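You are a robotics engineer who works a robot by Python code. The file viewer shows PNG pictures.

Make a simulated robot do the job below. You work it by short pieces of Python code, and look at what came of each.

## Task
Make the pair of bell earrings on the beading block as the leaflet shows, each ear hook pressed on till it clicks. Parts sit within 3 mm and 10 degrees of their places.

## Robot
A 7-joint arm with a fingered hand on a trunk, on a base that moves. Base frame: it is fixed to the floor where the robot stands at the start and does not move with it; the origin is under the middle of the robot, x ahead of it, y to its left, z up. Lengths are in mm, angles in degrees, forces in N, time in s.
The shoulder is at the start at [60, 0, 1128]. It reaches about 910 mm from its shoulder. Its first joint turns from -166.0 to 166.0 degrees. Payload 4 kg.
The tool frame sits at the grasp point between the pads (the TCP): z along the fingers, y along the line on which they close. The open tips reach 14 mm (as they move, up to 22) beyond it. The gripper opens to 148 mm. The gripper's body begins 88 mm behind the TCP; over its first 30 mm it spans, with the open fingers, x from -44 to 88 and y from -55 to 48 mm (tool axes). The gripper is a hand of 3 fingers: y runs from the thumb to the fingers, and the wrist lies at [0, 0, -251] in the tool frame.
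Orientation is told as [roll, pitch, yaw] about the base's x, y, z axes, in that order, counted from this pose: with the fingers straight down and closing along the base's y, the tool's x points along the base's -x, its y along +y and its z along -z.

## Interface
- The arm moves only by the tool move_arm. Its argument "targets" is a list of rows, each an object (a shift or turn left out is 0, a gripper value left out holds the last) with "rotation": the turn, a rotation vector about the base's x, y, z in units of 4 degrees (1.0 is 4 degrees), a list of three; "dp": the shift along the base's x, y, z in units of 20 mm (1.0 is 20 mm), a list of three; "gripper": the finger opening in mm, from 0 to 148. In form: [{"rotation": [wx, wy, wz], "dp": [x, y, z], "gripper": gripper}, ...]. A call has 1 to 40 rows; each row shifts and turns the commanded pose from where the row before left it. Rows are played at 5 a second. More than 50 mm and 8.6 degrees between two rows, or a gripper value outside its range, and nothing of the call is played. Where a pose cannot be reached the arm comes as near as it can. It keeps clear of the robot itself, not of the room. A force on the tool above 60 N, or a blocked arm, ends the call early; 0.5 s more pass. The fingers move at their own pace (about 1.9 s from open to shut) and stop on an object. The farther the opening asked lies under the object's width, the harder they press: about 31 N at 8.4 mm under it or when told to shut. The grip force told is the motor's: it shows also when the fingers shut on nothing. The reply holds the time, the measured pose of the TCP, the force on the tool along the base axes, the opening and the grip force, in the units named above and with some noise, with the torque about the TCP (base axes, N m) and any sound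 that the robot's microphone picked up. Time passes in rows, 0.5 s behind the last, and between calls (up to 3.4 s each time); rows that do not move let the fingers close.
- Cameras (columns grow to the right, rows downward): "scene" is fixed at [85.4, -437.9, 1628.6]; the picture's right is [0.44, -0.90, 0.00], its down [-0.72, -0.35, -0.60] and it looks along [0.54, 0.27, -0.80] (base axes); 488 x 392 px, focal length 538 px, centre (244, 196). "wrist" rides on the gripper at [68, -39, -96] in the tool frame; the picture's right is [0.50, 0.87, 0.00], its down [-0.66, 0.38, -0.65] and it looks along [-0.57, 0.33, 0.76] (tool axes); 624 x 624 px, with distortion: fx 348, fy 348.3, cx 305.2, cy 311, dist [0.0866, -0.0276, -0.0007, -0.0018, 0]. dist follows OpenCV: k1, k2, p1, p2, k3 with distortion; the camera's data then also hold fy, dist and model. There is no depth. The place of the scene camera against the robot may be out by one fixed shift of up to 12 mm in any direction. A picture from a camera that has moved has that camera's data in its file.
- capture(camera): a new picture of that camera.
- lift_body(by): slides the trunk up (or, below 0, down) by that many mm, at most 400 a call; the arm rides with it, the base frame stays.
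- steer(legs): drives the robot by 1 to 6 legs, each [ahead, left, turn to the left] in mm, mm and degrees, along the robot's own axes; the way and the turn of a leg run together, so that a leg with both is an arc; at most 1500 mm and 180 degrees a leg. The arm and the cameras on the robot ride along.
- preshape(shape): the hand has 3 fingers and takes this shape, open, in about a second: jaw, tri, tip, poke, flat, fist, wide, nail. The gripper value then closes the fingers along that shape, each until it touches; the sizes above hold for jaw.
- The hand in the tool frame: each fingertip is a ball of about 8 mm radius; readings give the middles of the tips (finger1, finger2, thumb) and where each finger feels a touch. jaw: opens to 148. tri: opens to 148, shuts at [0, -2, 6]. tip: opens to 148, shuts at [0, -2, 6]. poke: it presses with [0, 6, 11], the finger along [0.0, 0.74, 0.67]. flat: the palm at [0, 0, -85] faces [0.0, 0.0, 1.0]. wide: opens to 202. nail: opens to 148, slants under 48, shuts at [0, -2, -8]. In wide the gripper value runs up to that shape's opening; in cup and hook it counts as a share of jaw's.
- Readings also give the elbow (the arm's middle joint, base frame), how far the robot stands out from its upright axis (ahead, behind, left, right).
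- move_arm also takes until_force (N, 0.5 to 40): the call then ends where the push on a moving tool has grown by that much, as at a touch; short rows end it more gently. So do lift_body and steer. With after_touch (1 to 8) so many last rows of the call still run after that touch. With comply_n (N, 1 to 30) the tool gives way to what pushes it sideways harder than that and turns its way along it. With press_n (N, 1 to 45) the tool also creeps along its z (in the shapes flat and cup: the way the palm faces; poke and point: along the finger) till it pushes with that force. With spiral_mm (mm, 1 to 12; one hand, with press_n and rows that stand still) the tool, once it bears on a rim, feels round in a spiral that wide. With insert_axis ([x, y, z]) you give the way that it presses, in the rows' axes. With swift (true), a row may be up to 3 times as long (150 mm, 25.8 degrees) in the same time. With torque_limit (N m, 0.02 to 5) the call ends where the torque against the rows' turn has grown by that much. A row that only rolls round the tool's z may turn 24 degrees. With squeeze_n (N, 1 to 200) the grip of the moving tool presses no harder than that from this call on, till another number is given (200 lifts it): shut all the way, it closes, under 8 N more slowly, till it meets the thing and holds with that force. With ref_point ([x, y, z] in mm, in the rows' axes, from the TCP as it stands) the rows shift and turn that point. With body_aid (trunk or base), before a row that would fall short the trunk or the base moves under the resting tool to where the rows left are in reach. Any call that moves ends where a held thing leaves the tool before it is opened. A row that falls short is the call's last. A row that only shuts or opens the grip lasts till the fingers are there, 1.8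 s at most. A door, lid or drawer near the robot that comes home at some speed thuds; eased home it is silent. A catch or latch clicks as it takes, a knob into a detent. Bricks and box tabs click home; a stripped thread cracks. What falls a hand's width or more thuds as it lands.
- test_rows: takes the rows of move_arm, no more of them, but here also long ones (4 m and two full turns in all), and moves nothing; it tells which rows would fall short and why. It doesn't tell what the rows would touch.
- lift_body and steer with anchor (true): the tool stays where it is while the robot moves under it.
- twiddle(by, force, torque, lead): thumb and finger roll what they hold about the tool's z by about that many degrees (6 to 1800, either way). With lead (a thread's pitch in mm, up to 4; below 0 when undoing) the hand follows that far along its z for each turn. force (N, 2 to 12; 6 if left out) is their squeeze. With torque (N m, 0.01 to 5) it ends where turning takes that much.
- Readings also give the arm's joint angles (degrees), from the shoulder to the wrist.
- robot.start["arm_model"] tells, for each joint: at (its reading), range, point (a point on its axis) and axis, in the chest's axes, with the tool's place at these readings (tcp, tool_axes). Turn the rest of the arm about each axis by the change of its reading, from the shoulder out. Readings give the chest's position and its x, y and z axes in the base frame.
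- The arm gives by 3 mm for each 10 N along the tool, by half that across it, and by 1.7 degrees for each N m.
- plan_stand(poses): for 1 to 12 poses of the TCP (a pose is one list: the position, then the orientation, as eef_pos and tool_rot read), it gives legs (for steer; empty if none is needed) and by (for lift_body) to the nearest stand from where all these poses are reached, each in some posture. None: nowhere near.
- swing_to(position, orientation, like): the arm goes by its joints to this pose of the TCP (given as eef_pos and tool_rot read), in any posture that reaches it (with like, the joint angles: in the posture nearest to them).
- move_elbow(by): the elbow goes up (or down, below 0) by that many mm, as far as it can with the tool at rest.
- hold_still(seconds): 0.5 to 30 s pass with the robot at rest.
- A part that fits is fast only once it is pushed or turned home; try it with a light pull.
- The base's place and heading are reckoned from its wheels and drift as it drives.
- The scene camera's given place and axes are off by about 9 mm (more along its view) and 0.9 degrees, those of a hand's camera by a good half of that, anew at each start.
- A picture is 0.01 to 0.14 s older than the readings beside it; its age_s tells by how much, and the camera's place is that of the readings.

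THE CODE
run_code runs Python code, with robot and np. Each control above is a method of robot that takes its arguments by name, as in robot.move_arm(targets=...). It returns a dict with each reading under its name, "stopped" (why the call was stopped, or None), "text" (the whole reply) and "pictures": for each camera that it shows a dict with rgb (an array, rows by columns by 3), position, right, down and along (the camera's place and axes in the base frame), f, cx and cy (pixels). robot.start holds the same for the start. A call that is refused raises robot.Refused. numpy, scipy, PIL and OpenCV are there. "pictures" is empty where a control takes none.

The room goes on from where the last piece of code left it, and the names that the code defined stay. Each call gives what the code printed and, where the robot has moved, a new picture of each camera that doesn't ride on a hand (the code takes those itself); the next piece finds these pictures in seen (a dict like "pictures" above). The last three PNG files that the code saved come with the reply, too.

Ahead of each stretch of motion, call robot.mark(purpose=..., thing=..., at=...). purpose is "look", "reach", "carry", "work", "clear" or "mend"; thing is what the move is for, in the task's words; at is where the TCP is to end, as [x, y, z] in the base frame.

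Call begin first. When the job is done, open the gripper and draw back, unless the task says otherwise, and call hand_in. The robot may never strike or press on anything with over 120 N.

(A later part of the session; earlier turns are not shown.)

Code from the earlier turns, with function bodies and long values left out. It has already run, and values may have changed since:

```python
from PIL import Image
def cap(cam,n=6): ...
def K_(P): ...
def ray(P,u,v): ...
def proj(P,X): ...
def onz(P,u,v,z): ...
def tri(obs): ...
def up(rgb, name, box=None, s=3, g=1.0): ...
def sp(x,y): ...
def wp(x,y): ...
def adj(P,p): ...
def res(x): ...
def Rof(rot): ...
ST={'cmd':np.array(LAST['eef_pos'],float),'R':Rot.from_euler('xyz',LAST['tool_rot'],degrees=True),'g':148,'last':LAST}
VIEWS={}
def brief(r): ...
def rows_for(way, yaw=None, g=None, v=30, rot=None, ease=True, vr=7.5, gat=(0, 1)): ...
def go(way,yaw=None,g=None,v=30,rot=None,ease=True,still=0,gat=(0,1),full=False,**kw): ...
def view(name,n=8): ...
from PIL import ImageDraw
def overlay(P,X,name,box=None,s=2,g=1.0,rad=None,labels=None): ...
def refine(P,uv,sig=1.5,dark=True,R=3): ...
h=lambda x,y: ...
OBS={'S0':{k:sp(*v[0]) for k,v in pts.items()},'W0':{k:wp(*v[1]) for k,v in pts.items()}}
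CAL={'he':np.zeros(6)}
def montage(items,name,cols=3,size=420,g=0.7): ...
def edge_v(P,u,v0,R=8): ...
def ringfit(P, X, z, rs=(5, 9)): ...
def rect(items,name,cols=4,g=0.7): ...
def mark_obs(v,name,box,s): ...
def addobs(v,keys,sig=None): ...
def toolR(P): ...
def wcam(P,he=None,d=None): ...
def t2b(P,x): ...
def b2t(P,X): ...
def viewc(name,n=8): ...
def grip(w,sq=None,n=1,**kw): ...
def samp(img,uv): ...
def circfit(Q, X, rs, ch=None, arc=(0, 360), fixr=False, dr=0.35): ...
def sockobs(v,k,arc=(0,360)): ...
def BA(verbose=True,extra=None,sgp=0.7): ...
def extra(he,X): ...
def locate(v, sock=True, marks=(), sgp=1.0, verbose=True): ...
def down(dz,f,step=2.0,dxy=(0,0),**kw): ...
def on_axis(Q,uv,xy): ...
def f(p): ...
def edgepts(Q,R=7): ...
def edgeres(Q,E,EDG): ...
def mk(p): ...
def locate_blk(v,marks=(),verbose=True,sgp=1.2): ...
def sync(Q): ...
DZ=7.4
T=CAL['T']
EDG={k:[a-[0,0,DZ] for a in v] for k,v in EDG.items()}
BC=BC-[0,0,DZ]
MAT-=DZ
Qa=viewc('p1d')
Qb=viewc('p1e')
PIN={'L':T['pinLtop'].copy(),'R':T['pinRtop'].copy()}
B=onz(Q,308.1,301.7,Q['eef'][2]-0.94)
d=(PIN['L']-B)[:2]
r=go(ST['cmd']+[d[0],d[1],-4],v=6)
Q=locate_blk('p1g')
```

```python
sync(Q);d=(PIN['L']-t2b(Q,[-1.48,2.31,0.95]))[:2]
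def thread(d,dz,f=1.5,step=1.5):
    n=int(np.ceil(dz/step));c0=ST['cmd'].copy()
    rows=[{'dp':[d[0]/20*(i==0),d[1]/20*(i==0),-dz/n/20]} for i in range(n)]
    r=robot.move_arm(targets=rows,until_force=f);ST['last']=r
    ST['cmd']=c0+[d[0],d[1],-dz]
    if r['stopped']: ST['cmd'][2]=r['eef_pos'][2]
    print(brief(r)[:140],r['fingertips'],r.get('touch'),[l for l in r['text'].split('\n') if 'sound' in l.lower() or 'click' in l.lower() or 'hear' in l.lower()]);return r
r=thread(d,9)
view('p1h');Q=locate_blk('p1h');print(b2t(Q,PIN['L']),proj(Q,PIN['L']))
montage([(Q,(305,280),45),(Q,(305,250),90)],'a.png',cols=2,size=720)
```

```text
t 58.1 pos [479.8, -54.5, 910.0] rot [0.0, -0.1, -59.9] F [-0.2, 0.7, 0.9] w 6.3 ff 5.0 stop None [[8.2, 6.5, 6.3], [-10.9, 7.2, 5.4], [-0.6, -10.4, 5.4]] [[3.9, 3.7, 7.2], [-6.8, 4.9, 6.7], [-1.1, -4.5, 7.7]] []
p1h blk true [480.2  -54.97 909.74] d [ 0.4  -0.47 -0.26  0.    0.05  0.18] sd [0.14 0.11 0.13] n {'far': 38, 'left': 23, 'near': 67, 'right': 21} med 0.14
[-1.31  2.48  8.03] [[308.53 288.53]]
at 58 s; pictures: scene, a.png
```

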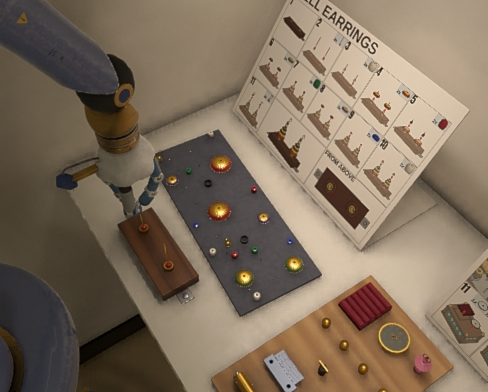

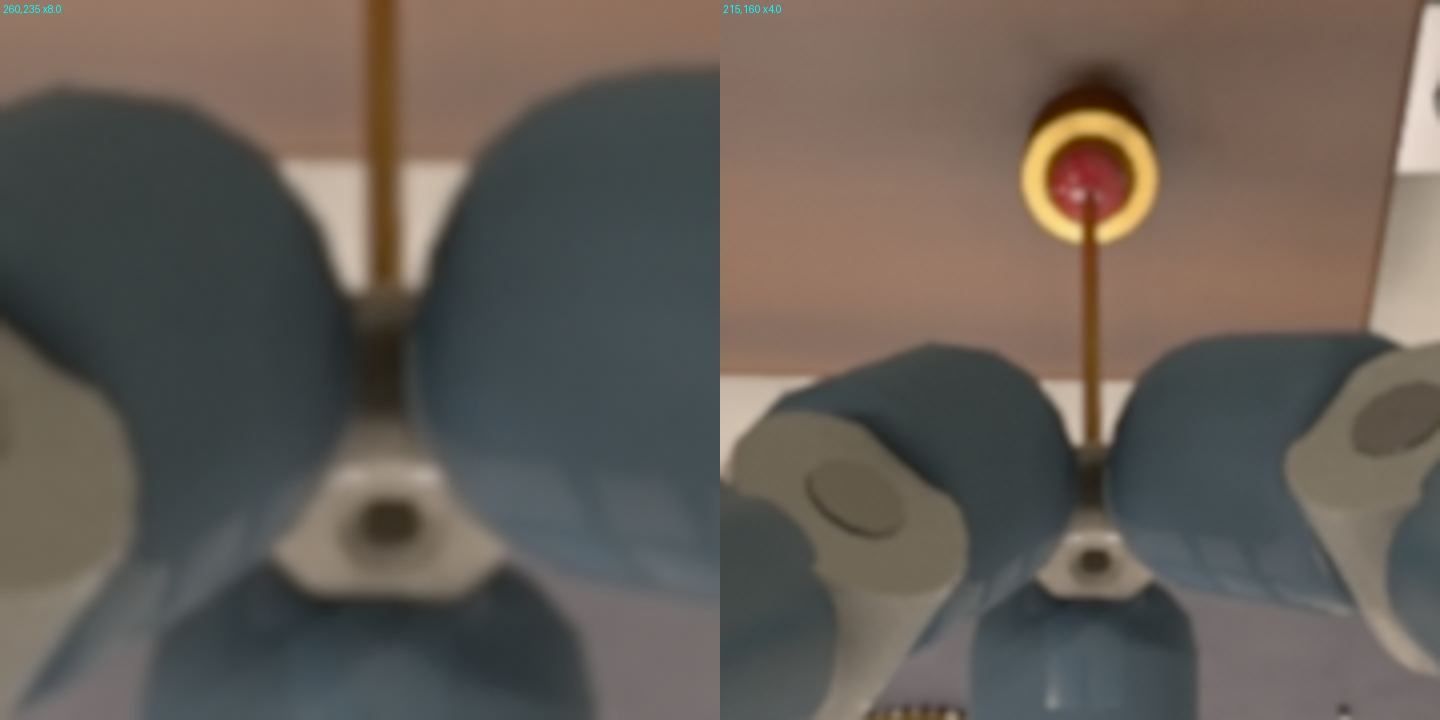

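```python
sync(Q)
r=thread((0,0),57,2.0,4.75)
view('p1i');Q=locate_blk('p1i');print(b2t(Q,PIN['L']),proj(Q,PIN['L']))
montage([(Q,(305,280),45),(Q,(305,330),110)],'a.png',cols=2,size=720)
```

```text
t 61.0 pos [480.1, -55.2, 851.9] rot [0.1, -0.1, -59.9] F [0.0, -0.5, 1.3] w 4.8 ff 5.3 stop None [[9.3, 5.3, 5.7], [-10.9, 7.2, 5.4], [0.1, -9.6, 6.7]] [[3.3, 4.6, 7.4], [-6.4, 3.8, 7.5], [-0.7, -4.5, 7.1]] []
p1i blk true [480.26 -53.92 851.59] d [ 0.16  1.28 -0.31 -0.01  0.01  0.22] sd [0.13 0.09 0.2 ] n {'far': 17, 'left': 8, 'near': 34, 'right': 0} med 0.14
[ -2.26   1.96 -50.12] [[307.43 451.72]]
at 61 s; pictures: scene, a.png
```

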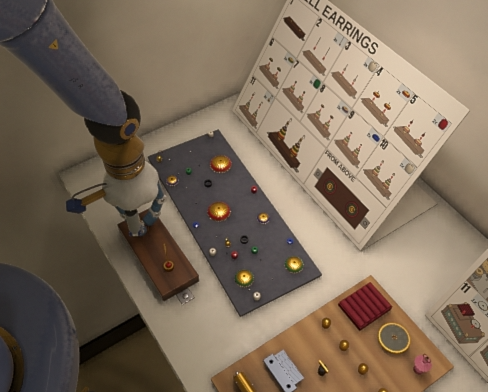

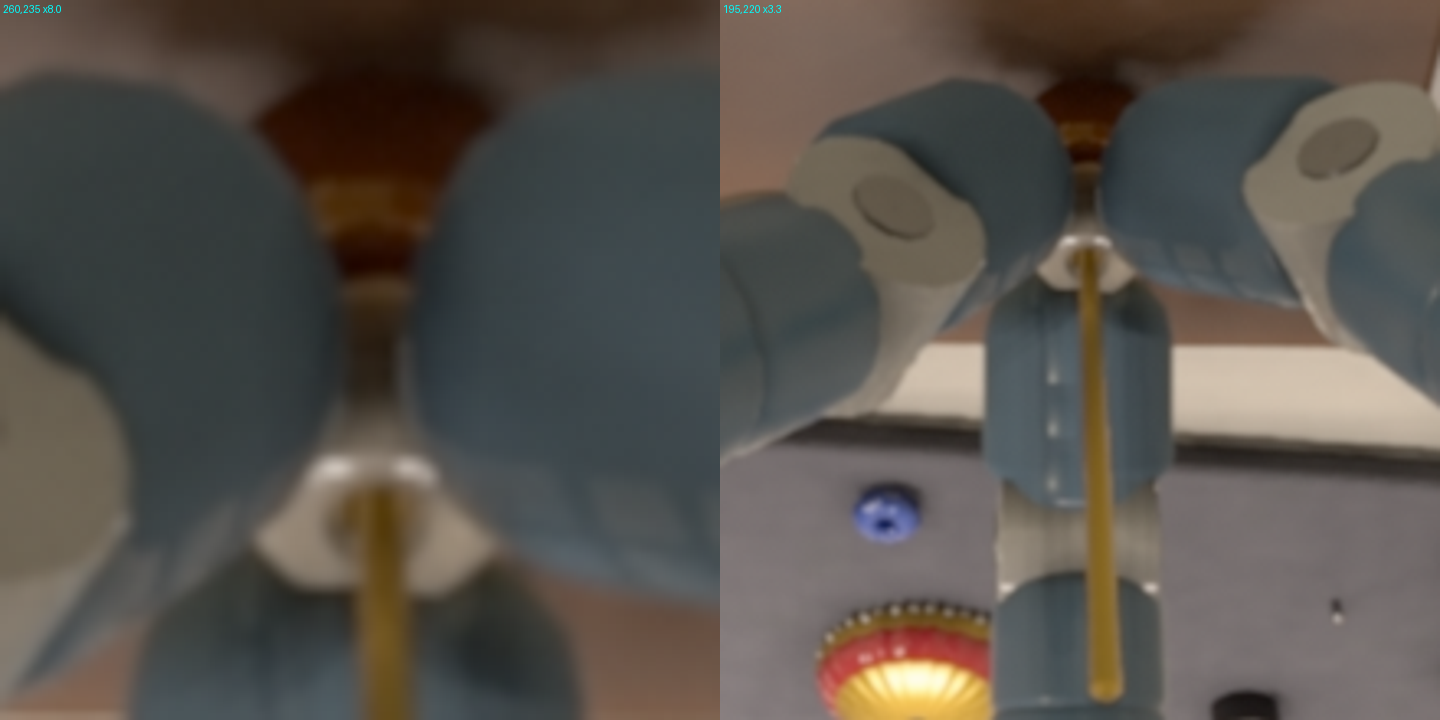

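```python
sync(Q)
robot.mark(purpose='clear',thing='pearl bead',at=[483,-55,926])
r=grip(26)
view('p1j');Q=locate_blk('p1j');print(proj(Q,PIN['L']))
r=go([PIN['L'][0]-1,PIN['L'][1],926],v=28)
view('p1k');Q2=locate_blk('p1k');print(proj(Q2,PIN['L']))
overlay(Q,[PIN['L'],PIN['L']-[0,0,62.1-13.6]],'a.png',(195,220,415,470),4,0.7)
overlay(Q2,[PIN['L'],PIN['L']-[0,0,62.1-13.6]],'b.png',(245,160,365,290),7,0.7)
```

```text
t 62.4 pos [480.2, -55.1, 851.9] rot [0.1, -0.1, -59.9] F [0.0, -0.4, 0.5] w 24.6 ff 0.1 stop None [[18.0, 10.5, 6.5], [-17.2, 11.2, 5.2], [0.0, -21.4, 5.5]] []
p1j blk true [480.33 -54.02 851.71] d [ 0.13  1.08 -0.19 -0.02  0.03  0.26] sd [0.13 0.08 0.19] n {'far': 23, 'left': 13, 'near': 39, 'right': 0} med 0.24
[[307.56 450.89]]
t 63.7 pos [480.9, -56.6, 927.3] rot [0.1, -0.1, -59.9] F [0.6, -0.2, 0.5] w 24.6 ff 0.0 stop None
p1k blk true [481.54 -55.66 926.54] d [ 0.64  0.94 -0.76  0.01 -0.    0.14] sd [0.12 0.13 0.13] n {'far': 42, 'left': 21, 'near': 67, 'right': 25} med 0.14
[[307.82 258.24]]
at 64 s; pictures: scene, a.png, b.png
```

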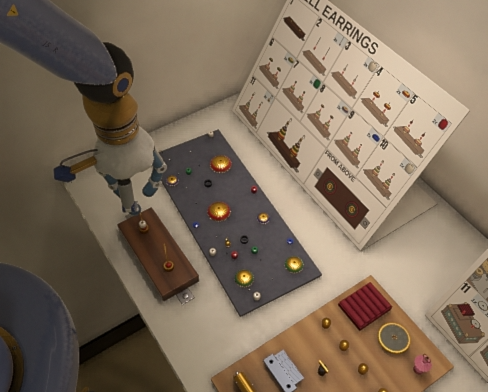

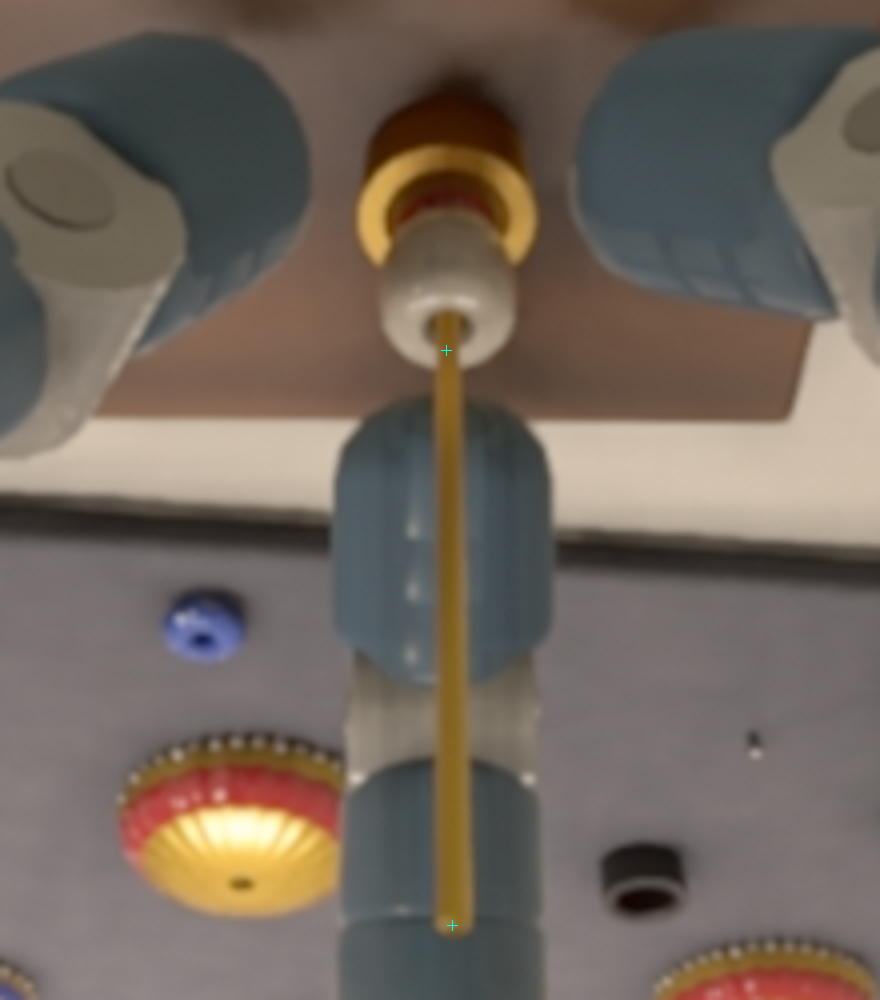

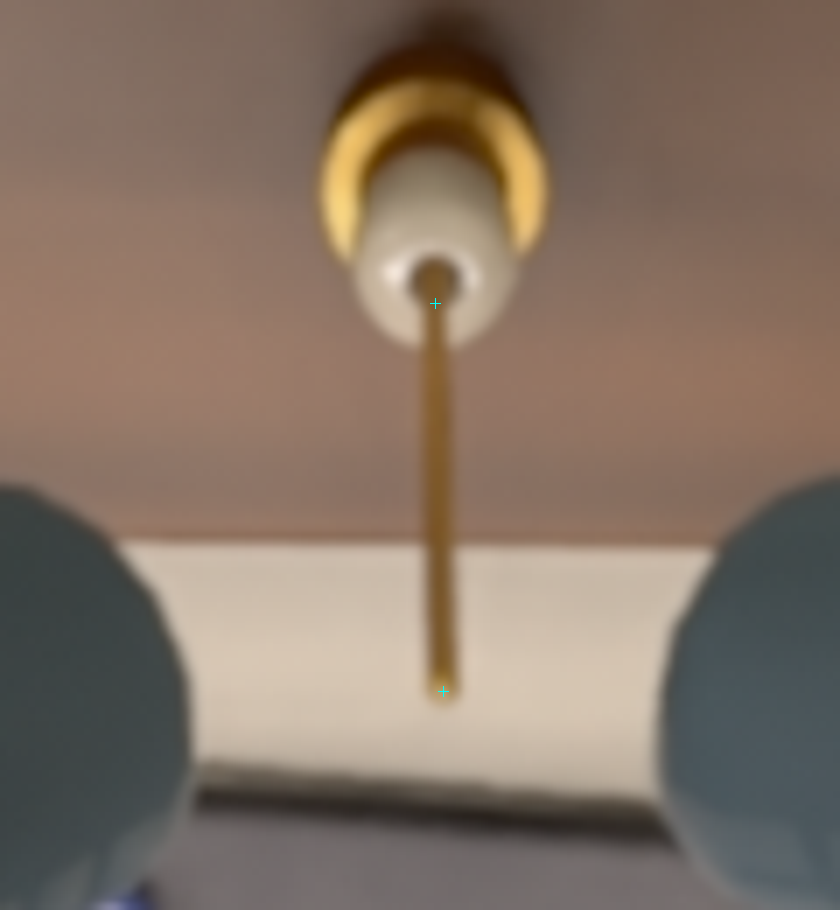

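```python
Q=wcam(VIEWS['p1a'])
def on_plane_t(Q,uv,n,off):
    o=b2t(Q,Q['position']);d=toolR(Q).T@ray(Q,*uv);t=(off-o@n)/(d@n);return o+t*d
e=np.array([.866,.5,0]);n=np.array([.5,-.866,0])
for nm,uv,off in (('distal',h(842,497),8),('mid',h(1103,621),10)):
    x=on_plane_t(Q,uv,n,off);print(nm,'r',x@e,'z',x[2])
e=np.array([0,-1,0]);n=np.array([1.,0,0])
for nm,uv,off in (('distal',h(428,538),8),('mid',h(110,612),11)):
    x=on_plane_t(Q,uv,n,off);print('thumb',nm,'r',x@e,'z',x[2])
print(Q['tips'])
# hook shape
Cs={v:wcam(VIEWS[v],None,None) for v in('v3','v4','v5','v15','p1a','v14','v8')}
for v in('v3','v4','v5','v15'):
    OBS[v]={k:u for k,u in OBS[v].items() if k in T};Cs[v]=locate(v,verbose=False)
montage([(Cs['v3'],T['hook1']+[0,0,12],30),(Cs['v4'],T['hook1']+[0,0,12],30),(Cs['v5'],T['hook1']+[0,0,12],35),(Cs['v14'],T['hook1']+[0,0,12],21),(Cs['v15'],(594,90),35),(Cs['p1a'],(475,350),21)],'a.png',size=490)
```

```text
distal r 37.76594600684866 z -12.25068995803953
mid r 50.830852844244355 z -45.158787621527296
thumb distal r 30.58710488144497 z -16.075608287814887
thumb mid r 51.11860065050401 z -45.40402918783933
[[ 18.7  10.    6. ]
 [-16.9   9.6   6.2]
 [  0.9 -19.7   5.3]]
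at 64 s; pictures: a.png
```

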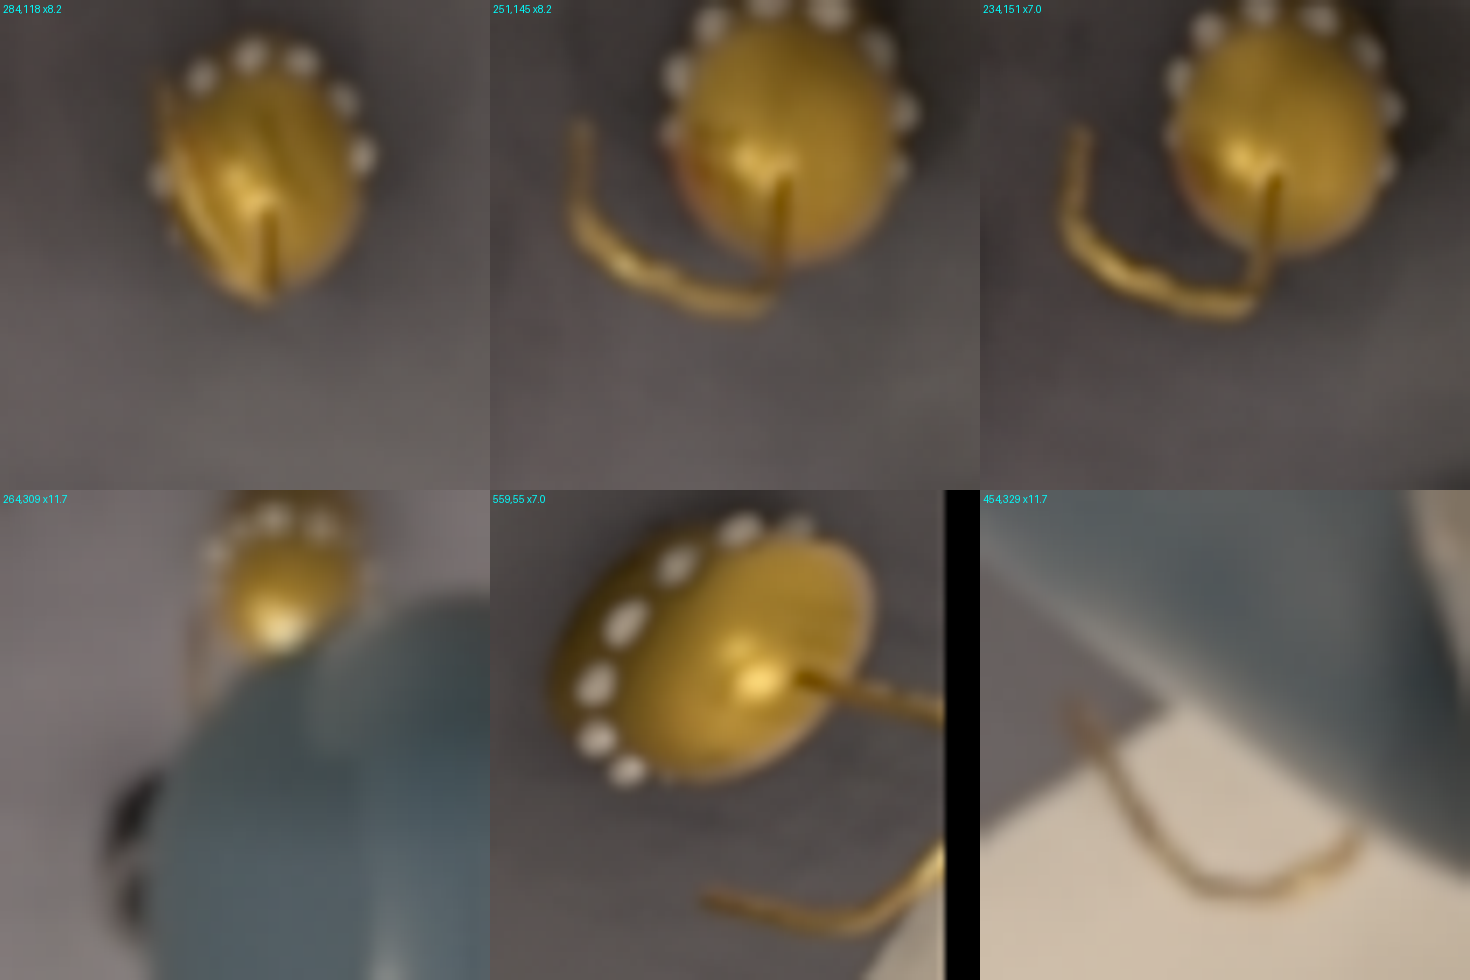

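```python
q=lambda x0,y0,s,x,y:(x0+x/s-.5,y0+y/s-.5)
Cs['v14']=locate_blk('v14',verbose=False)
end1,e=tri([(Cs['v3'],q(284,118,8.167,160,78)),(Cs['v4'],q(251,145,8.167,92,122)),(Cs['v5'],q(234,151,7,100,127)),(Cs['v14'],q(264,309,11.67,200,115))]);print('end1',end1,e)
st1,e=tri([(Cs['v3'],q(284,118,8.167,268,210)),(Cs['v4'],q(251,145,8.167,295,178)),(Cs['v5'],q(234,151,7,295,175))]);print('stem1',st1,e)
Cs['p1a']=locate('p1a',verbose=False)
end2,e=tri([(Cs['v15'],q(559,55,7,213,410)),(Cs['p1a'],q(454,329,11.67,92,218))]);print('end2',end2,e)
st2=onz(Cs['v15'],*q(559,55,7,308,187),st1[2]);print('stem2',st2)
for a,b in((st1,end1),(st2,end2)):print(np.degrees(np.arctan2(*(b-a)[[1,0]])),np.linalg.norm((b-a)[:2]))
print(on_axis(Cs['v5'],q(234,151,7,278,297),st1[:2]))
PARTS={'pearl1':(T['pearl1'],6,13.6),'pearl2':(T['pearl2'],6,13.6),'pearl4':(T['pearl4'],6,13.6),'rbell1':(T['rbell1'],21,17),'rbell2':(T['rbell2b'],21,17),'gbell1':(T['gbell1'],16.5,13.6),'gbell2':(T['gbell2'],16.5,13.6),'bbell1':(T['bbell1'],11.5,11.5),'bbell2':(T['bbell2'],11.5,11.5),'red1':(T['red1c'],6,14),'red2':(T['red2c'],6,14),'green1':(T['green1c'],6,12),'green2':(T['green2c'],6,12),'blue1':(T['blue1'],6,7),'blue2':(T['blue2'],6,7),'hook1':(st1,6,18),'hook2':(st2,6,18)}
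FIX={'hold1':(T['pin1ball'],7.5,9),'hold2':(T['pin2ball'],7.5,9)}
def obstacles(skip):
    O=[(k,X[:2],r,MAT,MAT+hh) for k,(X,r,hh) in {**PARTS,**FIX}.items() if k!=skip]
    for k,a,b in(('hook1',st1,end1),('hook2',st2,end2)):
        if k in PARTS and k!=skip: O+=[(k+'w',(a+(b-a)*t)[:2],1,MAT+(0 if t==0 else 22),MAT+42) for t in(0,.5,1)]
    for k in 'LR': O+=[('pin'+k,PIN[k][:2],6,830,902),('bell'+k,PIN[k][:2],21,835,860),('bellm'+k,PIN[k][:2],16,835,880)]
    return O
def clear(k,yaw,w,z=None):
    X=PARTS[k][0];z=MAT+15 if z is None else z;r0=8+w/2
    prof=[(r0,6,8.5),((r0+r0*.8+19)/2,-4,10),(r0*.8+19,-14,10.5),((r0*1.3+60)/2,-30,10.5),(r0*.5+41,-45,12),(45,-70,12)]
    best=(1e9,'')
    for az in(30,150,270):
        u=np.array([np.cos(np.radians(az+yaw)),np.sin(np.radians(az+yaw))])
        for r,zz,rr in prof:
            p=X[:2]+u*r;pz=z-zz
            for nm,c,R,z0,z1 in obstacles(k):
                dh=max(np.linalg.norm(p-c)-R,0);dv=max(pz-z1,0);d=np.hypot(dh,dv)-rr
                if d<best[0]:best=(round(float(d),1),nm)
            n_=p@[.864,-.503];u_=p@[.503,.864]
            d=np.linalg.norm([max(n_-480,0),max(65-u_,u_-237,0),max(pz-825,0)])-rr
            if d<best[0]:best=(round(float(d),1),'block')
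    return best
for k in PARTS:
    w=2*PARTS[k][1]+10;print(k,[(y,)+clear(k,y,w) for y in(-105,-90,-75,-60,-45,-30,-15,0)])
```

```text
end1 [ 519.37 -197.86  828.16] [0.44, 0.55, 0.16, 0.08]
stem1 [ 528.27 -196.53  824.53] [0.06, 0.15, 0.22]
end2 [649.16   8.04 829.76] [0.74, 0.43]
stem2 [643.26  14.75 824.53]
-171.53587878209532 8.999233307825053
-48.679772928592755 8.93527519442023
[ 528.36 -196.5   838.54]
pearl1 [(-105, -4.6, 'gbell1'), (-90, -4.6, 'gbell1'), (-75, -4.5, 'gbell1'), (-60, -1.3, 'gbell1'), (-45, 4.6, 'gbell1'), (-30, 8.8, 'gbell1'), (-15, 2.3, 'gbell1'), (0, -3.0, 'gbell1')]
pearl2 [(-105, -2.1, 'red1'), (-90, -3.1, 'hook1w'), (-75, -9.0, 'hook1w'), (-60, -9.0, 'hook1'), (-45, -7.0, 'hook1'), (-30, -0.4, 'hook1'), (-15, 1.2, 'bellR'), (0, 0.6, 'red1')]
pearl4 [(-105, 39.1, 'rbell2'), (-90, 30.8, 'rbell2'), (-75, 23.9, 'rbell2'), (-60, 19.4, 'rbell2'), (-45, 18.1, 'rbell2'), (-30, 20.5, 'rbell2'), (-15, 25.9, 'rbell2'), (0, 33.4, 'rbell2')]
rbell1 [(-105, 4.0, 'blue2'), (-90, 10.9, 'blue2'), (-75, 19.4, 'blue2'), (-60, 12.8, 'hook1w'), (-45, 10.9, 'hook1w'), (-30, 13.7, 'blue2'), (-15, 6.0, 'blue2'), (0, 1.8, 'blue2')]
rbell2 [(-105, 6.1, 'hold2'), (-90, 2.5, 'hold2'), (-75, 5.0, 'hold2'), (-60, 12.6, 'hold2'), (-45, 20.8, 'green2'), (-30, 13.2, 'green2'), (-15, 10.3, 'green2'), (0, 13.8, 'green2')]
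gbell1 [(-105, -3.8, 'red1'), (-90, -1.3, 'red1'), (-75, 6.4, 'red1'), (-60, 3.7, 'pearl1'), (-45, -3.6, 'pearl1'), (-30, -4.6, 'pearl1'), (-15, -1.4, 'pearl1'), (0, 0.7, 'red1')]
gbell2 [(-105, 5.0, 'blue1'), (-90, 11.1, 'blue1'), (-75, 18.6, 'blue1'), (-60, 19.2, 'green1'), (-45, 19.9, 'blue1'), (-30, 12.4, 'blue1'), (-15, 5.8, 'blue1'), (0, 3.1, 'blue1')]
bbell1 [(-105, 11.9, 'hold1'), (-90, 12.7, 'hold1'), (-75, 17.2, 'hold1'), (-60, 18.0, 'rbell1'), (-45, 15.5, 'rbell1'), (-30, 17.3, 'rbell1'), (-15, 21.1, 'hold1'), (0, 15.1, 'hold1')]
bbell2 [(-105, 1.7, 'hook2w'), (-90, 3.6, 'hook2w'), (-75, -0.8, 'green2'), (-60, -3.0, 'green2'), (-45, -2.0, 'green2'), (-30, 3.6, 'green2'), (-15, 11.1, 'green2'), (0, 8.7, 'hook2w')]
red1 [(-105, -9.0, 'hook1'), (-90, -9.0, 'hook1'), (-75, -6.9, 'hook1w'), (-60, -2.6, 'hook1w'), (-45, -4.0, 'gbell1'), (-30, -3.3, 'gbell1'), (-15, 0.3, 'gbell1'), (0, -5.0, 'hook1')]
red2 [(-105, 19.3, 'rbell1'), (-90, 23.8, 'rbell1'), (-75, 20.4, 'bbell1'), (-60, 16.2, 'bbell1'), (-45, 15.4, 'bbell1'), (-30, 18.2, 'bbell1'), (-15, 20.6, 'rbell1'), (0, 18.1, 'rbell1')]
green1 [(-105, -2.7, 'hold1'), (-90, -5.3, 'hold1'), (-75, -4.6, 'hold1'), (-60, -1.2, 'hold1'), (-45, -3.7, 'hook1w'), (-30, -1.9, 'red1'), (-15, -3.6, 'red1'), (0, -1.0, 'red1')]
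green2 [(-105, -2.3, 'bbell2'), (-90, 0.5, 'bbell2'), (-75, 5.1, 'rbell2'), (-60, 6.9, 'rbell2'), (-45, 7.7, 'bbell2'), (-30, 1.9, 'bbell2'), (-15, -1.9, 'bbell2'), (0, -2.5, 'bbell2')]
blue1 [(-105, 9.0, 'gbell2'), (-90, 2.9, 'gbell2'), (-75, -1.5, 'gbell2'), (-60, -3.1, 'gbell2'), (-45, -2.0, 'gbell2'), (-30, 1.9, 'gbell2'), (-15, 7.9, 'gbell2'), (0, 14.6, 'gbell2')]
blue2 [(-105, 6.7, 'rbell1'), (-90, 0.3, 'rbell1'), (-75, -4.7, 'rbell1'), (-60, -6.8, 'rbell1'), (-45, -5.8, 'rbell1'), (-30, -1.7, 'rbell1'), (-15, 4.4, 'rbell1'), (0, 10.1, 'block')]
hook1 [(-105, -3.9, 'pearl2'), (-90, -2.5, 'hold1'), (-75, -4.3, 'hold1'), (-60, -3.0, 'red1'), (-45, -6.2, 'red1'), (-30, -6.5, 'red1'), (-15, -3.9, 'pearl2'), (0, -4.6, 'pearl2')]
hook2 [(-105, 23.6, 'green2'), (-90, 29.0, 'green2'), (-75, 22.9, 'bbell2'), (-60, 17.1, 'bbell2'), (-45, 13.1, 'bbell2'), (-30, 12.4, 'bbell2'), (-15, 15.1, 'bbell2'), (0, 20.5, 'bbell2')]
at 64 s; pictures: none, as the robot has not moved
```

```python
STACK={'L':[(6,837,851)],'R':[]}
def obstacles(skip):
    O=[(k,X[:2],r,MAT,MAT+hh) for k,(X,r,hh) in {**PARTS,**FIX}.items() if k!=skip]
    for k,a,b in(('hook1',st1,end1),('hook2',st2,end2)):
        if k in PARTS and k!=skip: O+=[(k+'w',(a+(b-a)*t)[:2],1,MAT,MAT+34) for t in(0,.5,1)]
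    for k in 'LR': O+=[('pin'+k,PIN[k][:2],1.5,830,902)]+[('stack'+k,PIN[k][:2],r,a,b) for r,a,b in STACK[k]]
    return O
def scan(k,w,ys=range(-110,11,5)): print(k,w,[(y,)+clear(k,y,w) for y in ys])
scan('pearl2',21,range(-35,6,4))
sync(Q2)
robot.mark(purpose='reach',thing='pearl bead',at=[501.2,-181,824])
X=PARTS['pearl2'][0]
r=go([[505,-140,928],[X[0],X[1],915],[X[0],X[1],858]],yaw=-17,g=22,v=32)
Q=viewc('p2a');print(Q['eef'],ST['cmd'])
overlay(Q,[T['pearl2'],T['gbell1'],T['rbell1'],T['bbell1']],'a.png',None,2,0.8)
```

```text
pearl2 21 [(-35, -2.6, 'hook1'), (-31, -0.8, 'hook1'), (-27, 1.0, 'hook1'), (-23, 2.8, 'hook1'), (-19, 4.6, 'hook1'), (-15, 6.4, 'red1'), (-11, 4.8, 'red1'), (-7, 3.2, 'red1'), (-3, 1.8, 'red1'), (1, 0.6, 'red1'), (5, -0.4, 'red1')]
t 65.8 pos [501.8, -182.0, 859.1] rot [0.2, 0.0, -17.0] F [-0.7, -0.3, -0.4] w 22.1 ff 0.2 stop None
[ 501.8 -182.   859.1] [ 501.19 -180.98  858.  ]
at 66 s; pictures: scene, a.png
```

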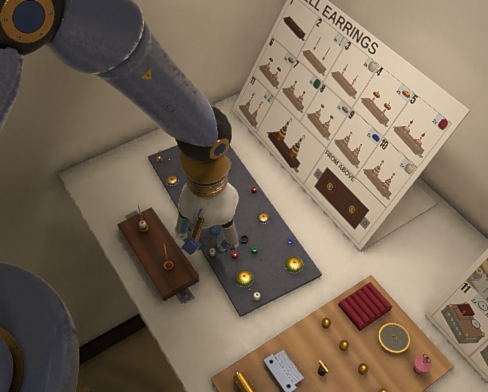

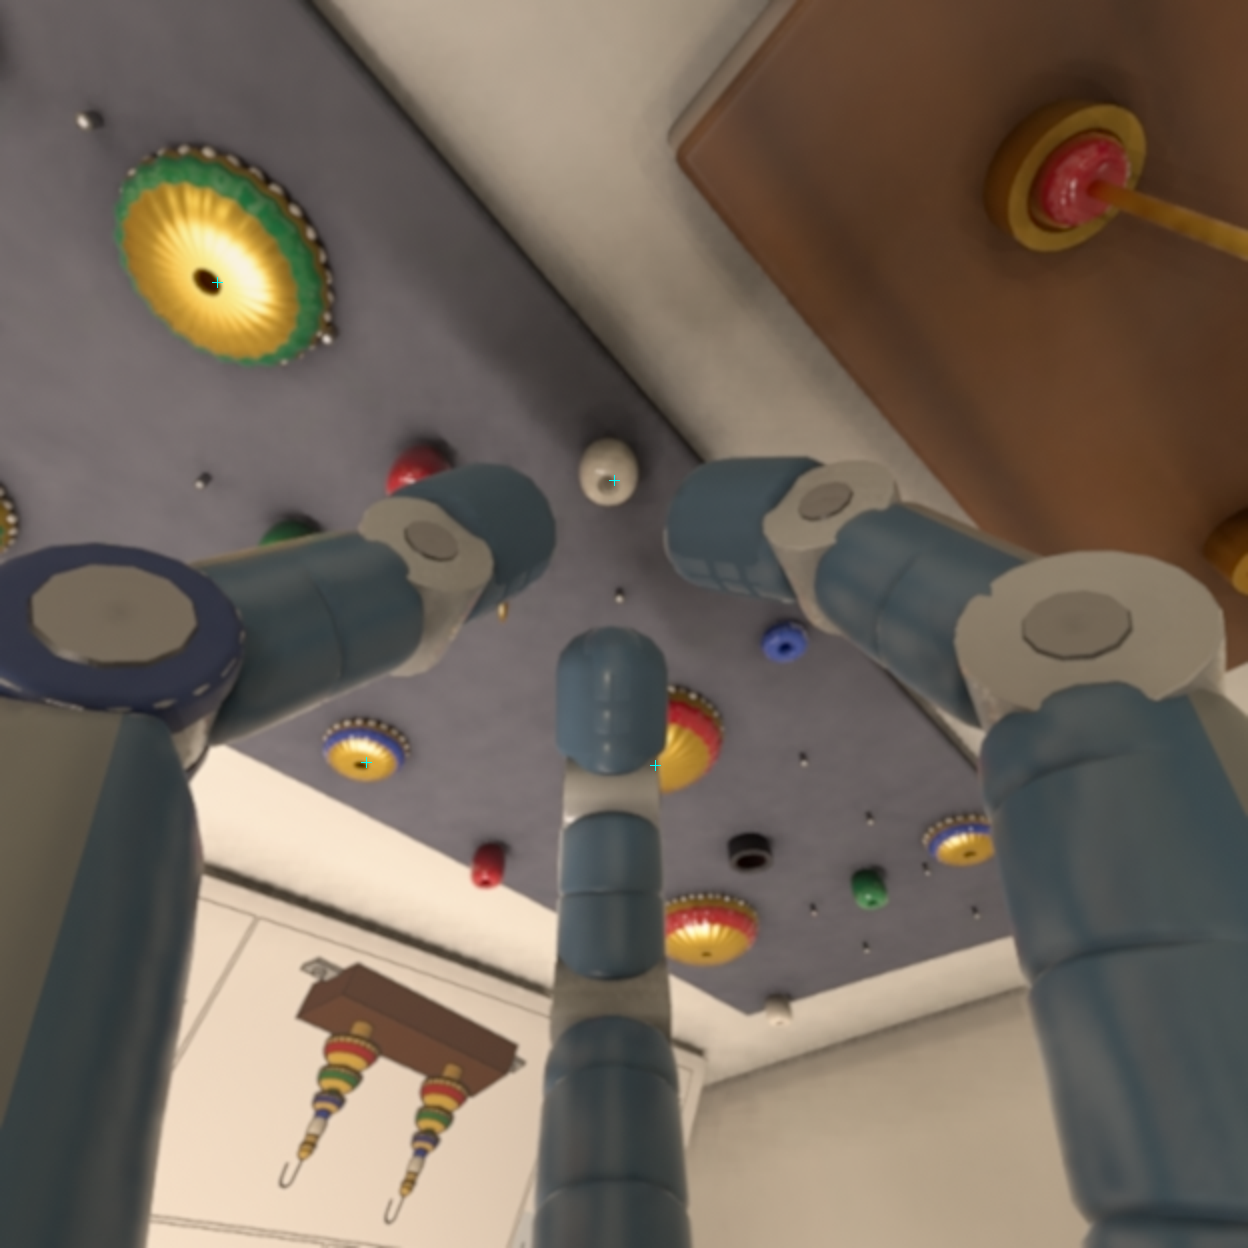

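```python
GZ=824.5
def fine_pick(name,k,marks,z=GZ,sq=4,hole=None):
    # from the hover view: centre, go down, note the part in the hand's frame, pinch
    addobs(name+'a',marks+[hole or k]);Q=locate(name+'a');sync(Q)
    X=onz(Q,*OBS[name+'a'][hole or k],T[hole or k][2]);print('part at',X,'moved',X-T[hole or k])
    if np.linalg.norm((X-T[hole or k])[:2])>2: print('CHECK');return None
    r=go([[X[0],X[1],z+14],[X[0],X[1],z]],v=13)
    view(name+'b');addobs(name+'b',marks+[hole or k]);Q=locate(name+'b');sync(Q);print('in tool',b2t(Q,X))
    if 'touch' in r and r['touch']: print('touch',r['touch'])
    r=grip(0,sq,2)
    view(name+'c',4)
    return Q
def carry(name,side,way,zh,yaw=-60,lift=22,off=(-1.0,0)):
    c=ST['cmd'].copy()
    r=go(c+[0,0,lift],v=11)
    if not r.get('touch'): print('NO TOUCH');return None
    r=go(way+[[PIN[side][0]+off[0],PIN[side][1]+off[1],zh]],yaw=yaw,v=32,still=1);print(r['fingertips'],r.get('touch'))
    view(name+'f');Q=locate_blk(name+'f');sync(Q);print('pin in tool',b2t(Q,PIN[side]),proj(Q,PIN[side]));return Q
Qb=fine_pick('p2','pearl2',['gbell1','bbell1','bbell2'])
if Qb is not None:
    robot.mark(purpose='carry',thing='pearl bead',at=[437.4,-132.6,852]);c=ST['cmd'].copy();PARTS.pop('pearl2')
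    Q=carry('p2','R',[[c[0],c[1],905],[c[0]-20,c[1]+15,926]],923)
    montage([(Qb,(305,280),45),(Q,(305,280),45)],'a.png',cols=2,size=810)
```

```text
p2a d [ 0.02  1.11 -1.49 -0.24  0.04  0.07] true [ 501.82 -180.89  857.61] true-cmd [ 0.63  0.09 -0.39] {'gbell1': 0.4, 'bbell1': 0.1, 'bbell2': 0.3, 'pearl2': 1.4}
part at [ 501.4  -181.48  822.57] moved [ 0.21 -0.5   0.  ]
t 67.0 pos [500.9, -182.2, 824.3] rot [0.1, 0.0, -17.0] F [0.1, 1.0, -0.9] w 22.1 ff 0.1 stop None
p2b d [ 0.44  0.88  1.31  0.01  0.03 -0.02] true [ 501.34 -181.32  825.61] true-cmd [-0.06  0.16  1.11] {'gbell1': 0.4, 'bbell1': 1.4, 'bbell2': 3.9, 'pearl2': 1.2}
in tool [-0.11 -0.14  3.04]
t 68.4 pos [500.7, -182.2, 824.5] rot [0.1, 0.0, -17.0] F [0.2, -0.3, 0.2] w 7.3 ff 3.7 stop None [[8.7, 4.6, 6.7], [-10.6, 6.4, 5.9], [-0.4, -10.9, 5.7]] ['touch: [[3.3, 2.5, 8.1], [-5.5, 3.0, 8.9], [-0.4, -4.8, 7.5]]']
t 69.3 pos [501.6, -181.2, 846.9] rot [0.1, -0.1, -17.0] F [0.3, 0.1, -0.1] w 7.3 ff 4.1 stop None
t 71.4 pos [434.0, -132.5, 922.6] rot [0.0, -0.2, -59.9] F [0.2, 0.5, -0.3] w 7.1 ff 4.6 stop None
[[9.1, 4.8, 4.8], [-10.6, 6.4, 5.9], [-0.4, -10.9, 5.7]] [[3.6, 3.1, 7.6], [-4.8, 2.6, 8.9], [0.5, -5.2, 8.6]]
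p2f blk true [ 435.02 -132.34  922.13] d [ 1.02  0.16 -0.47  0.01  0.    0.02] sd [0.1  0.14 0.14] n {'far': 37, 'left': 19, 'near': 58, 'right': 26} med 0.06
pin in tool [-1.36  1.97 20.41] [[306.88 267.8 ]]
at 71 s; pictures: scene, a.png
```

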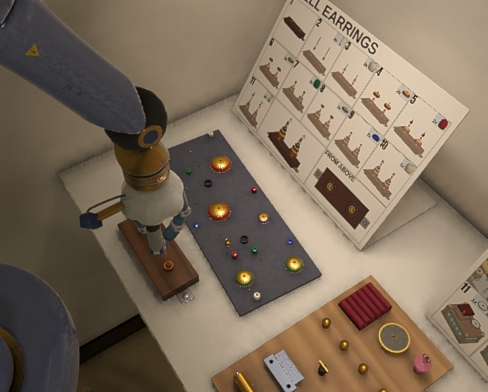

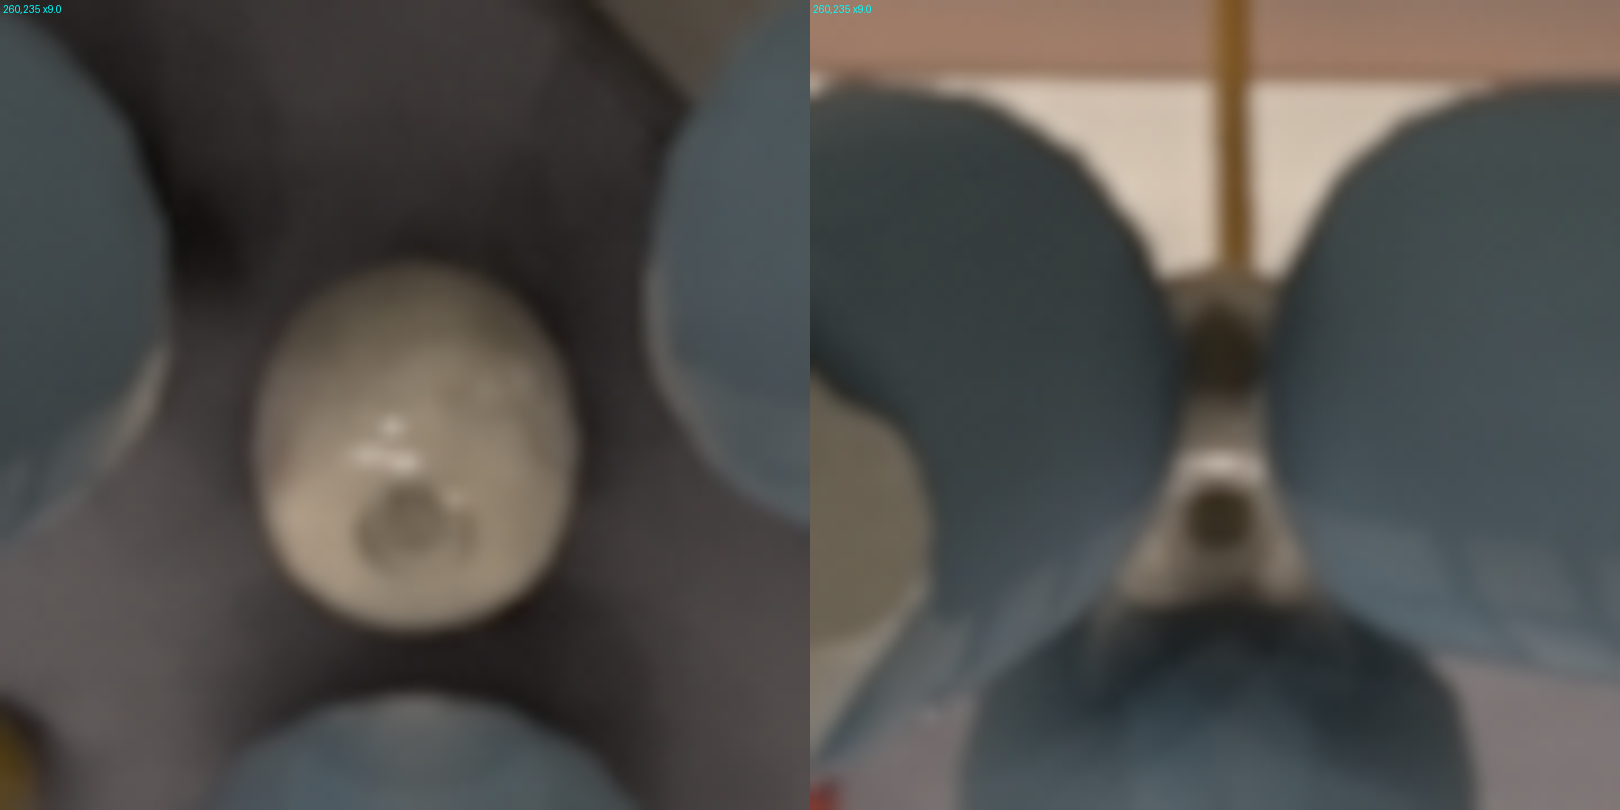

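```python
FW=np.array([-.866,.5,0]);RT=np.array([.5,.866,0])
def held(Q,uv,zt): return on_plane_t(Q,uv,np.array([0,0,1.]),zt)
for zt in (2,2.5,3):print(held(Q,(305.4,293.3),zt))
Bt=held(Q,(305.4,293.3),2.6)+0.5*FW+[0,0,13.6];print(Bt)
def align(name,side,Bt,gap=2.0,tol=0.25):
    # bring the part's lower mouth (tool frame Bt) to gap mm over the pin's top; returns the rest error
    Q=locate_blk(name,verbose=False);sync(Q)
    d=PIN[side]+[0,0,gap]-t2b(Q,Bt);print('shift',d)
    r=go(ST['cmd']+d,v=10,still=1)
    view(name+'x');Q=locate_blk(name+'x');sync(Q);d=PIN[side]-t2b(Q,Bt);print('rest',d,r['fingertips']);return Q,d
Q,d=align('p2f','R',Bt)
montage([(Q,(305,280),45)],'a.png',cols=1,size=810)
```

```text
[0.42 0.17 2.  ]
[0.08 0.37 2.5 ]
[-0.26  0.57  3.  ]
[-0.42  0.66 16.2 ]
shift [ 1.61 -0.17 -2.21]
t 71.9 pos [437.4, -132.6, 920.5] rot [-0.1, -0.2, -59.8] F [0.3, 0.3, -0.7] w 7.1 ff 4.3 stop None
p2fx blk true [ 437.46 -132.25  920.42] d [ 0.06  0.35 -0.08  0.04  0.02  0.03] sd [0.1  0.15 0.14] n {'far': 39, 'left': 19, 'near': 62, 'right': 26} med 0.08
rest [-0.81 -0.25 -2.5 ] [[9.1, 4.8, 4.8], [-10.6, 6.4, 5.9], [-0.4, -10.9, 5.7]]
at 72 s; pictures: scene, a.png
```

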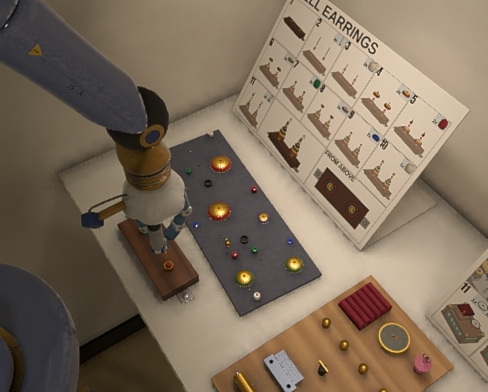

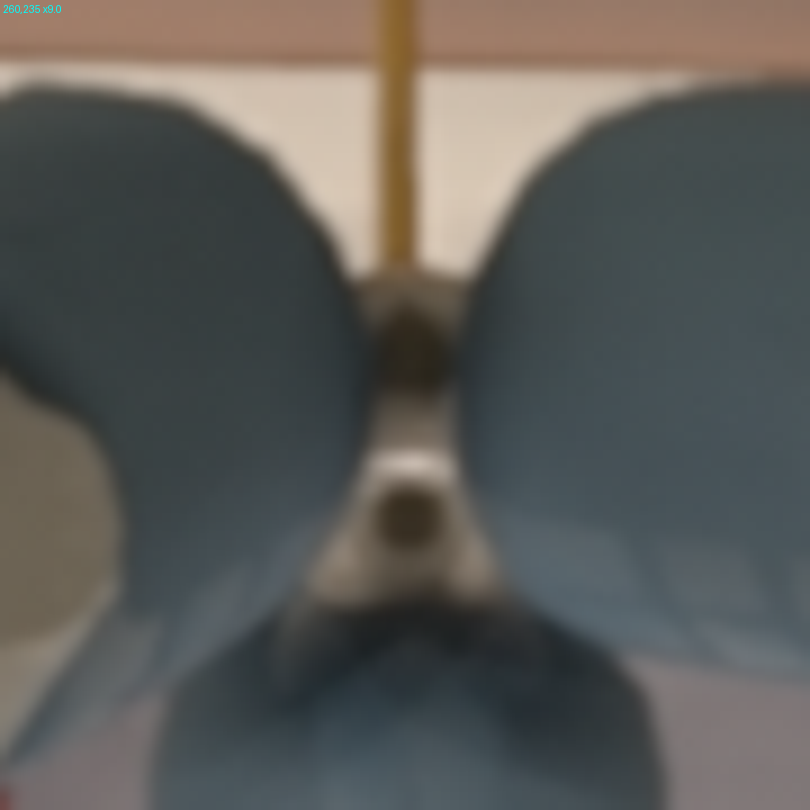

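```python
def slide(name,side,d,enter,total_to,f=1.5):
    r=thread(d[:2],enter,f)
    view(name+'h');Q=locate_blk(name+'h');print('pin in tool',b2t(Q,PIN[side]))
    return r,Q
r,Q=slide('p2','R',d*0.85,9,None)
montage([(Q,(305,280),45),(Q,(305,250),90)],'a.png',cols=2,size=720)
```

```text
t 73.6 pos [436.9, -133.9, 911.7] rot [0.0, -0.2, -59.8] F [0.3, 0.1, -0.3] w 7.1 ff 4.0 stop None [[9.1, 4.8, 4.8], [-10.6, 6.4, 5.9], [-0.4, -10.9, 5.7]] [[3.9, 2.5, 8.1], [-4.6, 3.2, 7.5], [-0.2, -5.0, 8.3]] []
p2h blk true [ 436.72 -133.    911.69] d [-0.18  0.9  -0.01  0.01 -0.01 -0.01] sd [0.09 0.13 0.13] n {'far': 32, 'left': 19, 'near': 59, 'right': 26} med 0.07
pin in tool [0.04 0.84 9.97]
at 74 s; pictures: scene, a.png
```

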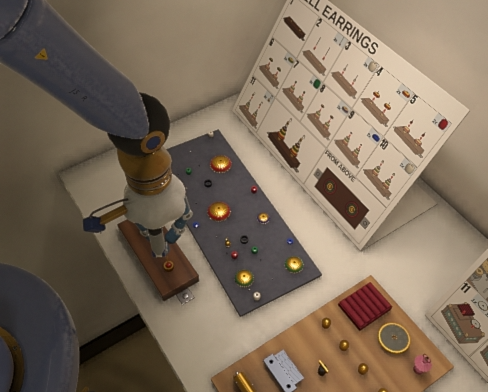

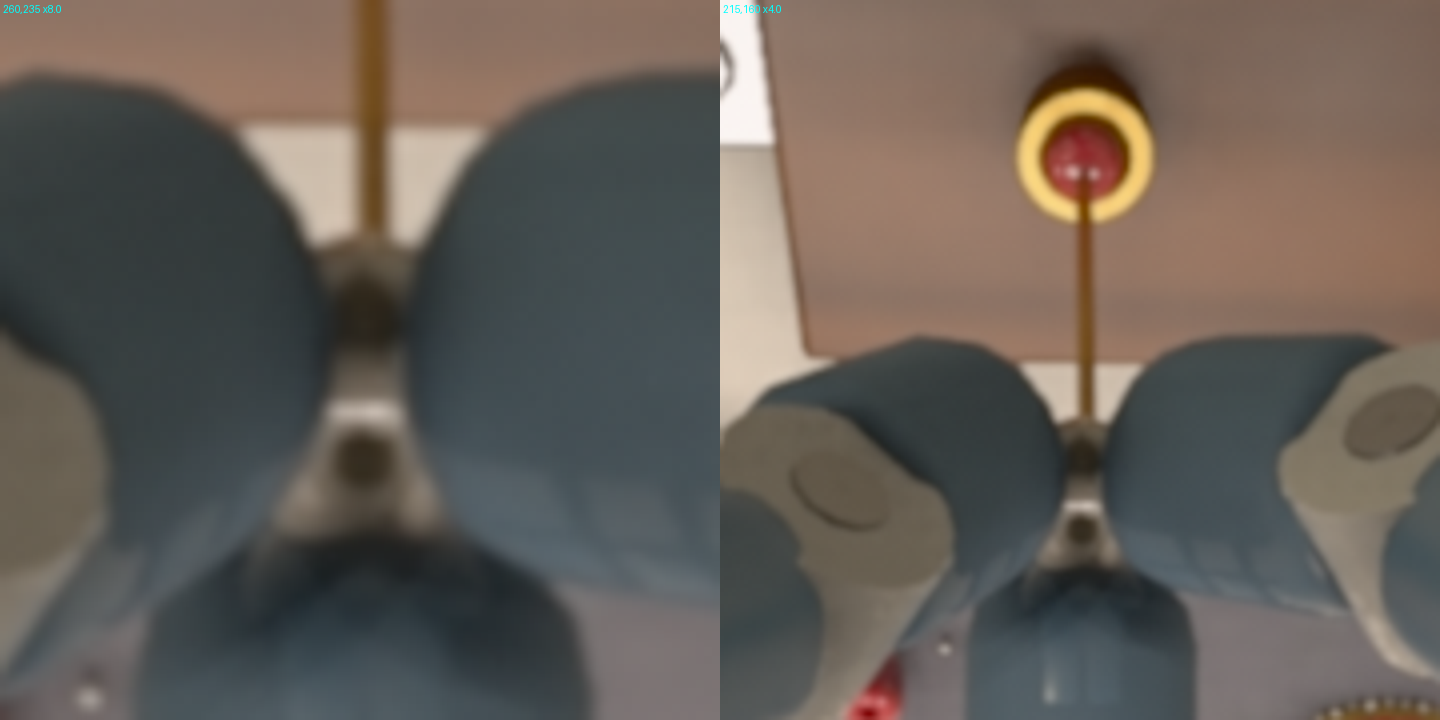

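```python
def finish(name,side,thing,zto,w=26,f=2.0,ztop=926):
    Q=locate_blk(name+'h',verbose=False);sync(Q)
    dz=ST['cmd'][2]-zto
    if dz>0.5: r=thread((0,0),dz,f,4.75)
    view(name+'i',4)
    robot.mark(purpose='clear',thing=thing,at=[float(PIN[side][0]),float(PIN[side][1]),ztop])
    r=grip(w)
    view(name+'j');Qj=locate_blk(name+'j');sync(Qj)
    r=go([PIN[side][0],PIN[side][1],ztop],v=30)
    view(name+'k');Qk=locate_blk(name+'k');sync(Qk)
    return Qj,Qk
def show_after(Qj,Qk,side,name='a.png'):
    overlay(Qj,[PIN[side]],'_1.png',(195,200,415,470),3,0.7);overlay(Qk,[PIN[side]],'_2.png',(245,150,365,285),6,0.7)
    a,b=Image.open('_1.png'),Image.open('_2.png');M=Image.new('RGB',(a.width+b.width,max(a.height,b.height)));M.paste(a,(0,0));M.paste(b,(a.width,0));M.save(name)
    import os;os.remove('_1.png');os.remove('_2.png')
Qj,Qk=finish('p2','R','pearl bead',853.5);show_after(Qj,Qk,'R')
STACK['R']=[(6,837,851)]
def prof_view(Q,X,name,R=24,H=20,s=8):
    uv=proj(Q,[X[0],X[1],MAT+8])[0];dep=np.dot(X-Q['position'],Q['along']);hw=int(R*348/dep*1.15)
    box=(int(uv[0])-hw,int(uv[1])-hw,int(uv[0])+hw,int(uv[1])+hw);s=600/(2*hw);return box,s
def drawrings(Q,X,rings,box,s,im):
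    d=ImageDraw.Draw(im);a=np.radians(np.arange(0,361,6))
    for r,z in rings:
        uv=proj(Q,np.stack([X[0]+r*np.cos(a),X[1]+r*np.sin(a),np.full(len(a),MAT+z)],1));p=(uv+.5-np.array(box[:2]))*s
        for x,y in p:d.ellipse([x-1,y-1,x+1,y+1],fill=(0,255,255))
M=Image.new('RGB',(1800,600))
for i,(Q,k,rings) in enumerate([(locate_blk('v13',verbose=False),'rbell1',[(21,2),(17.5,11)]),(Cs['v4'],'rbell1',[(21,2),(17.5,11)]),(locate('p2a',verbose=False),'gbell1',[(16.3,1.5),(13.3,9)])]):
    box,s=prof_view(Q,T[k],'',24 if k[0]=='r' else 20);im=up(Q['rgb'],'b.png',box,s,0.7);drawrings(Q,T[k],rings,box,s,im);M.paste(im,(600*i,0))
M.save('b.png')
```

```text
t 74.8 pos [436.3, -133.6, 903.2] rot [-0.1, -0.2, -59.8] F [0.2, 0.0, 0.3] w 6.1 ff 3.8 stop stopped in row 4: the force on the tool change [[5.9, 2.7, 4.1], [-7.5, 4.0, 4.2], [-0.7, -8.4, 4.8]] [[-0.3, -0.3, 3.6], [-1.4, 1.2, 3.5], [-1.4, -1.1, 4.3]] []
t 76.4 pos [436.3, -133.5, 903.4] rot [0.0, -0.2, -59.8] F [-0.7, 0.0, -0.2] w 26.6 ff 0.0 stop None [[18.2, 9.4, 6.1], [-18.8, 9.5, 5.7], [-0.1, -21.6, 6.5]] []
p2j blk true [ 437.06 -133.07  903.25] d [ 0.76  0.43 -0.15  0.02  0.    0.  ] sd [0.09 0.12 0.13] n {'far': 27, 'left': 15, 'near': 59, 'right': 20} med 0.12
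t 77.1 pos [437.1, -133.0, 925.6] rot [0.0, -0.2, -59.8] F [-0.3, 0.6, 0.0] w 26.9 ff 0.1 stop None
p2k blk true [ 436.8  -133.5   926.08] d [-0.3  -0.5   0.48  0.    0.    0.03] sd [0.11 0.13 0.13] n {'far': 34, 'left': 19, 'near': 59, 'right': 24} med 0.06
at 77 s; pictures: scene, a.png, b.png
```

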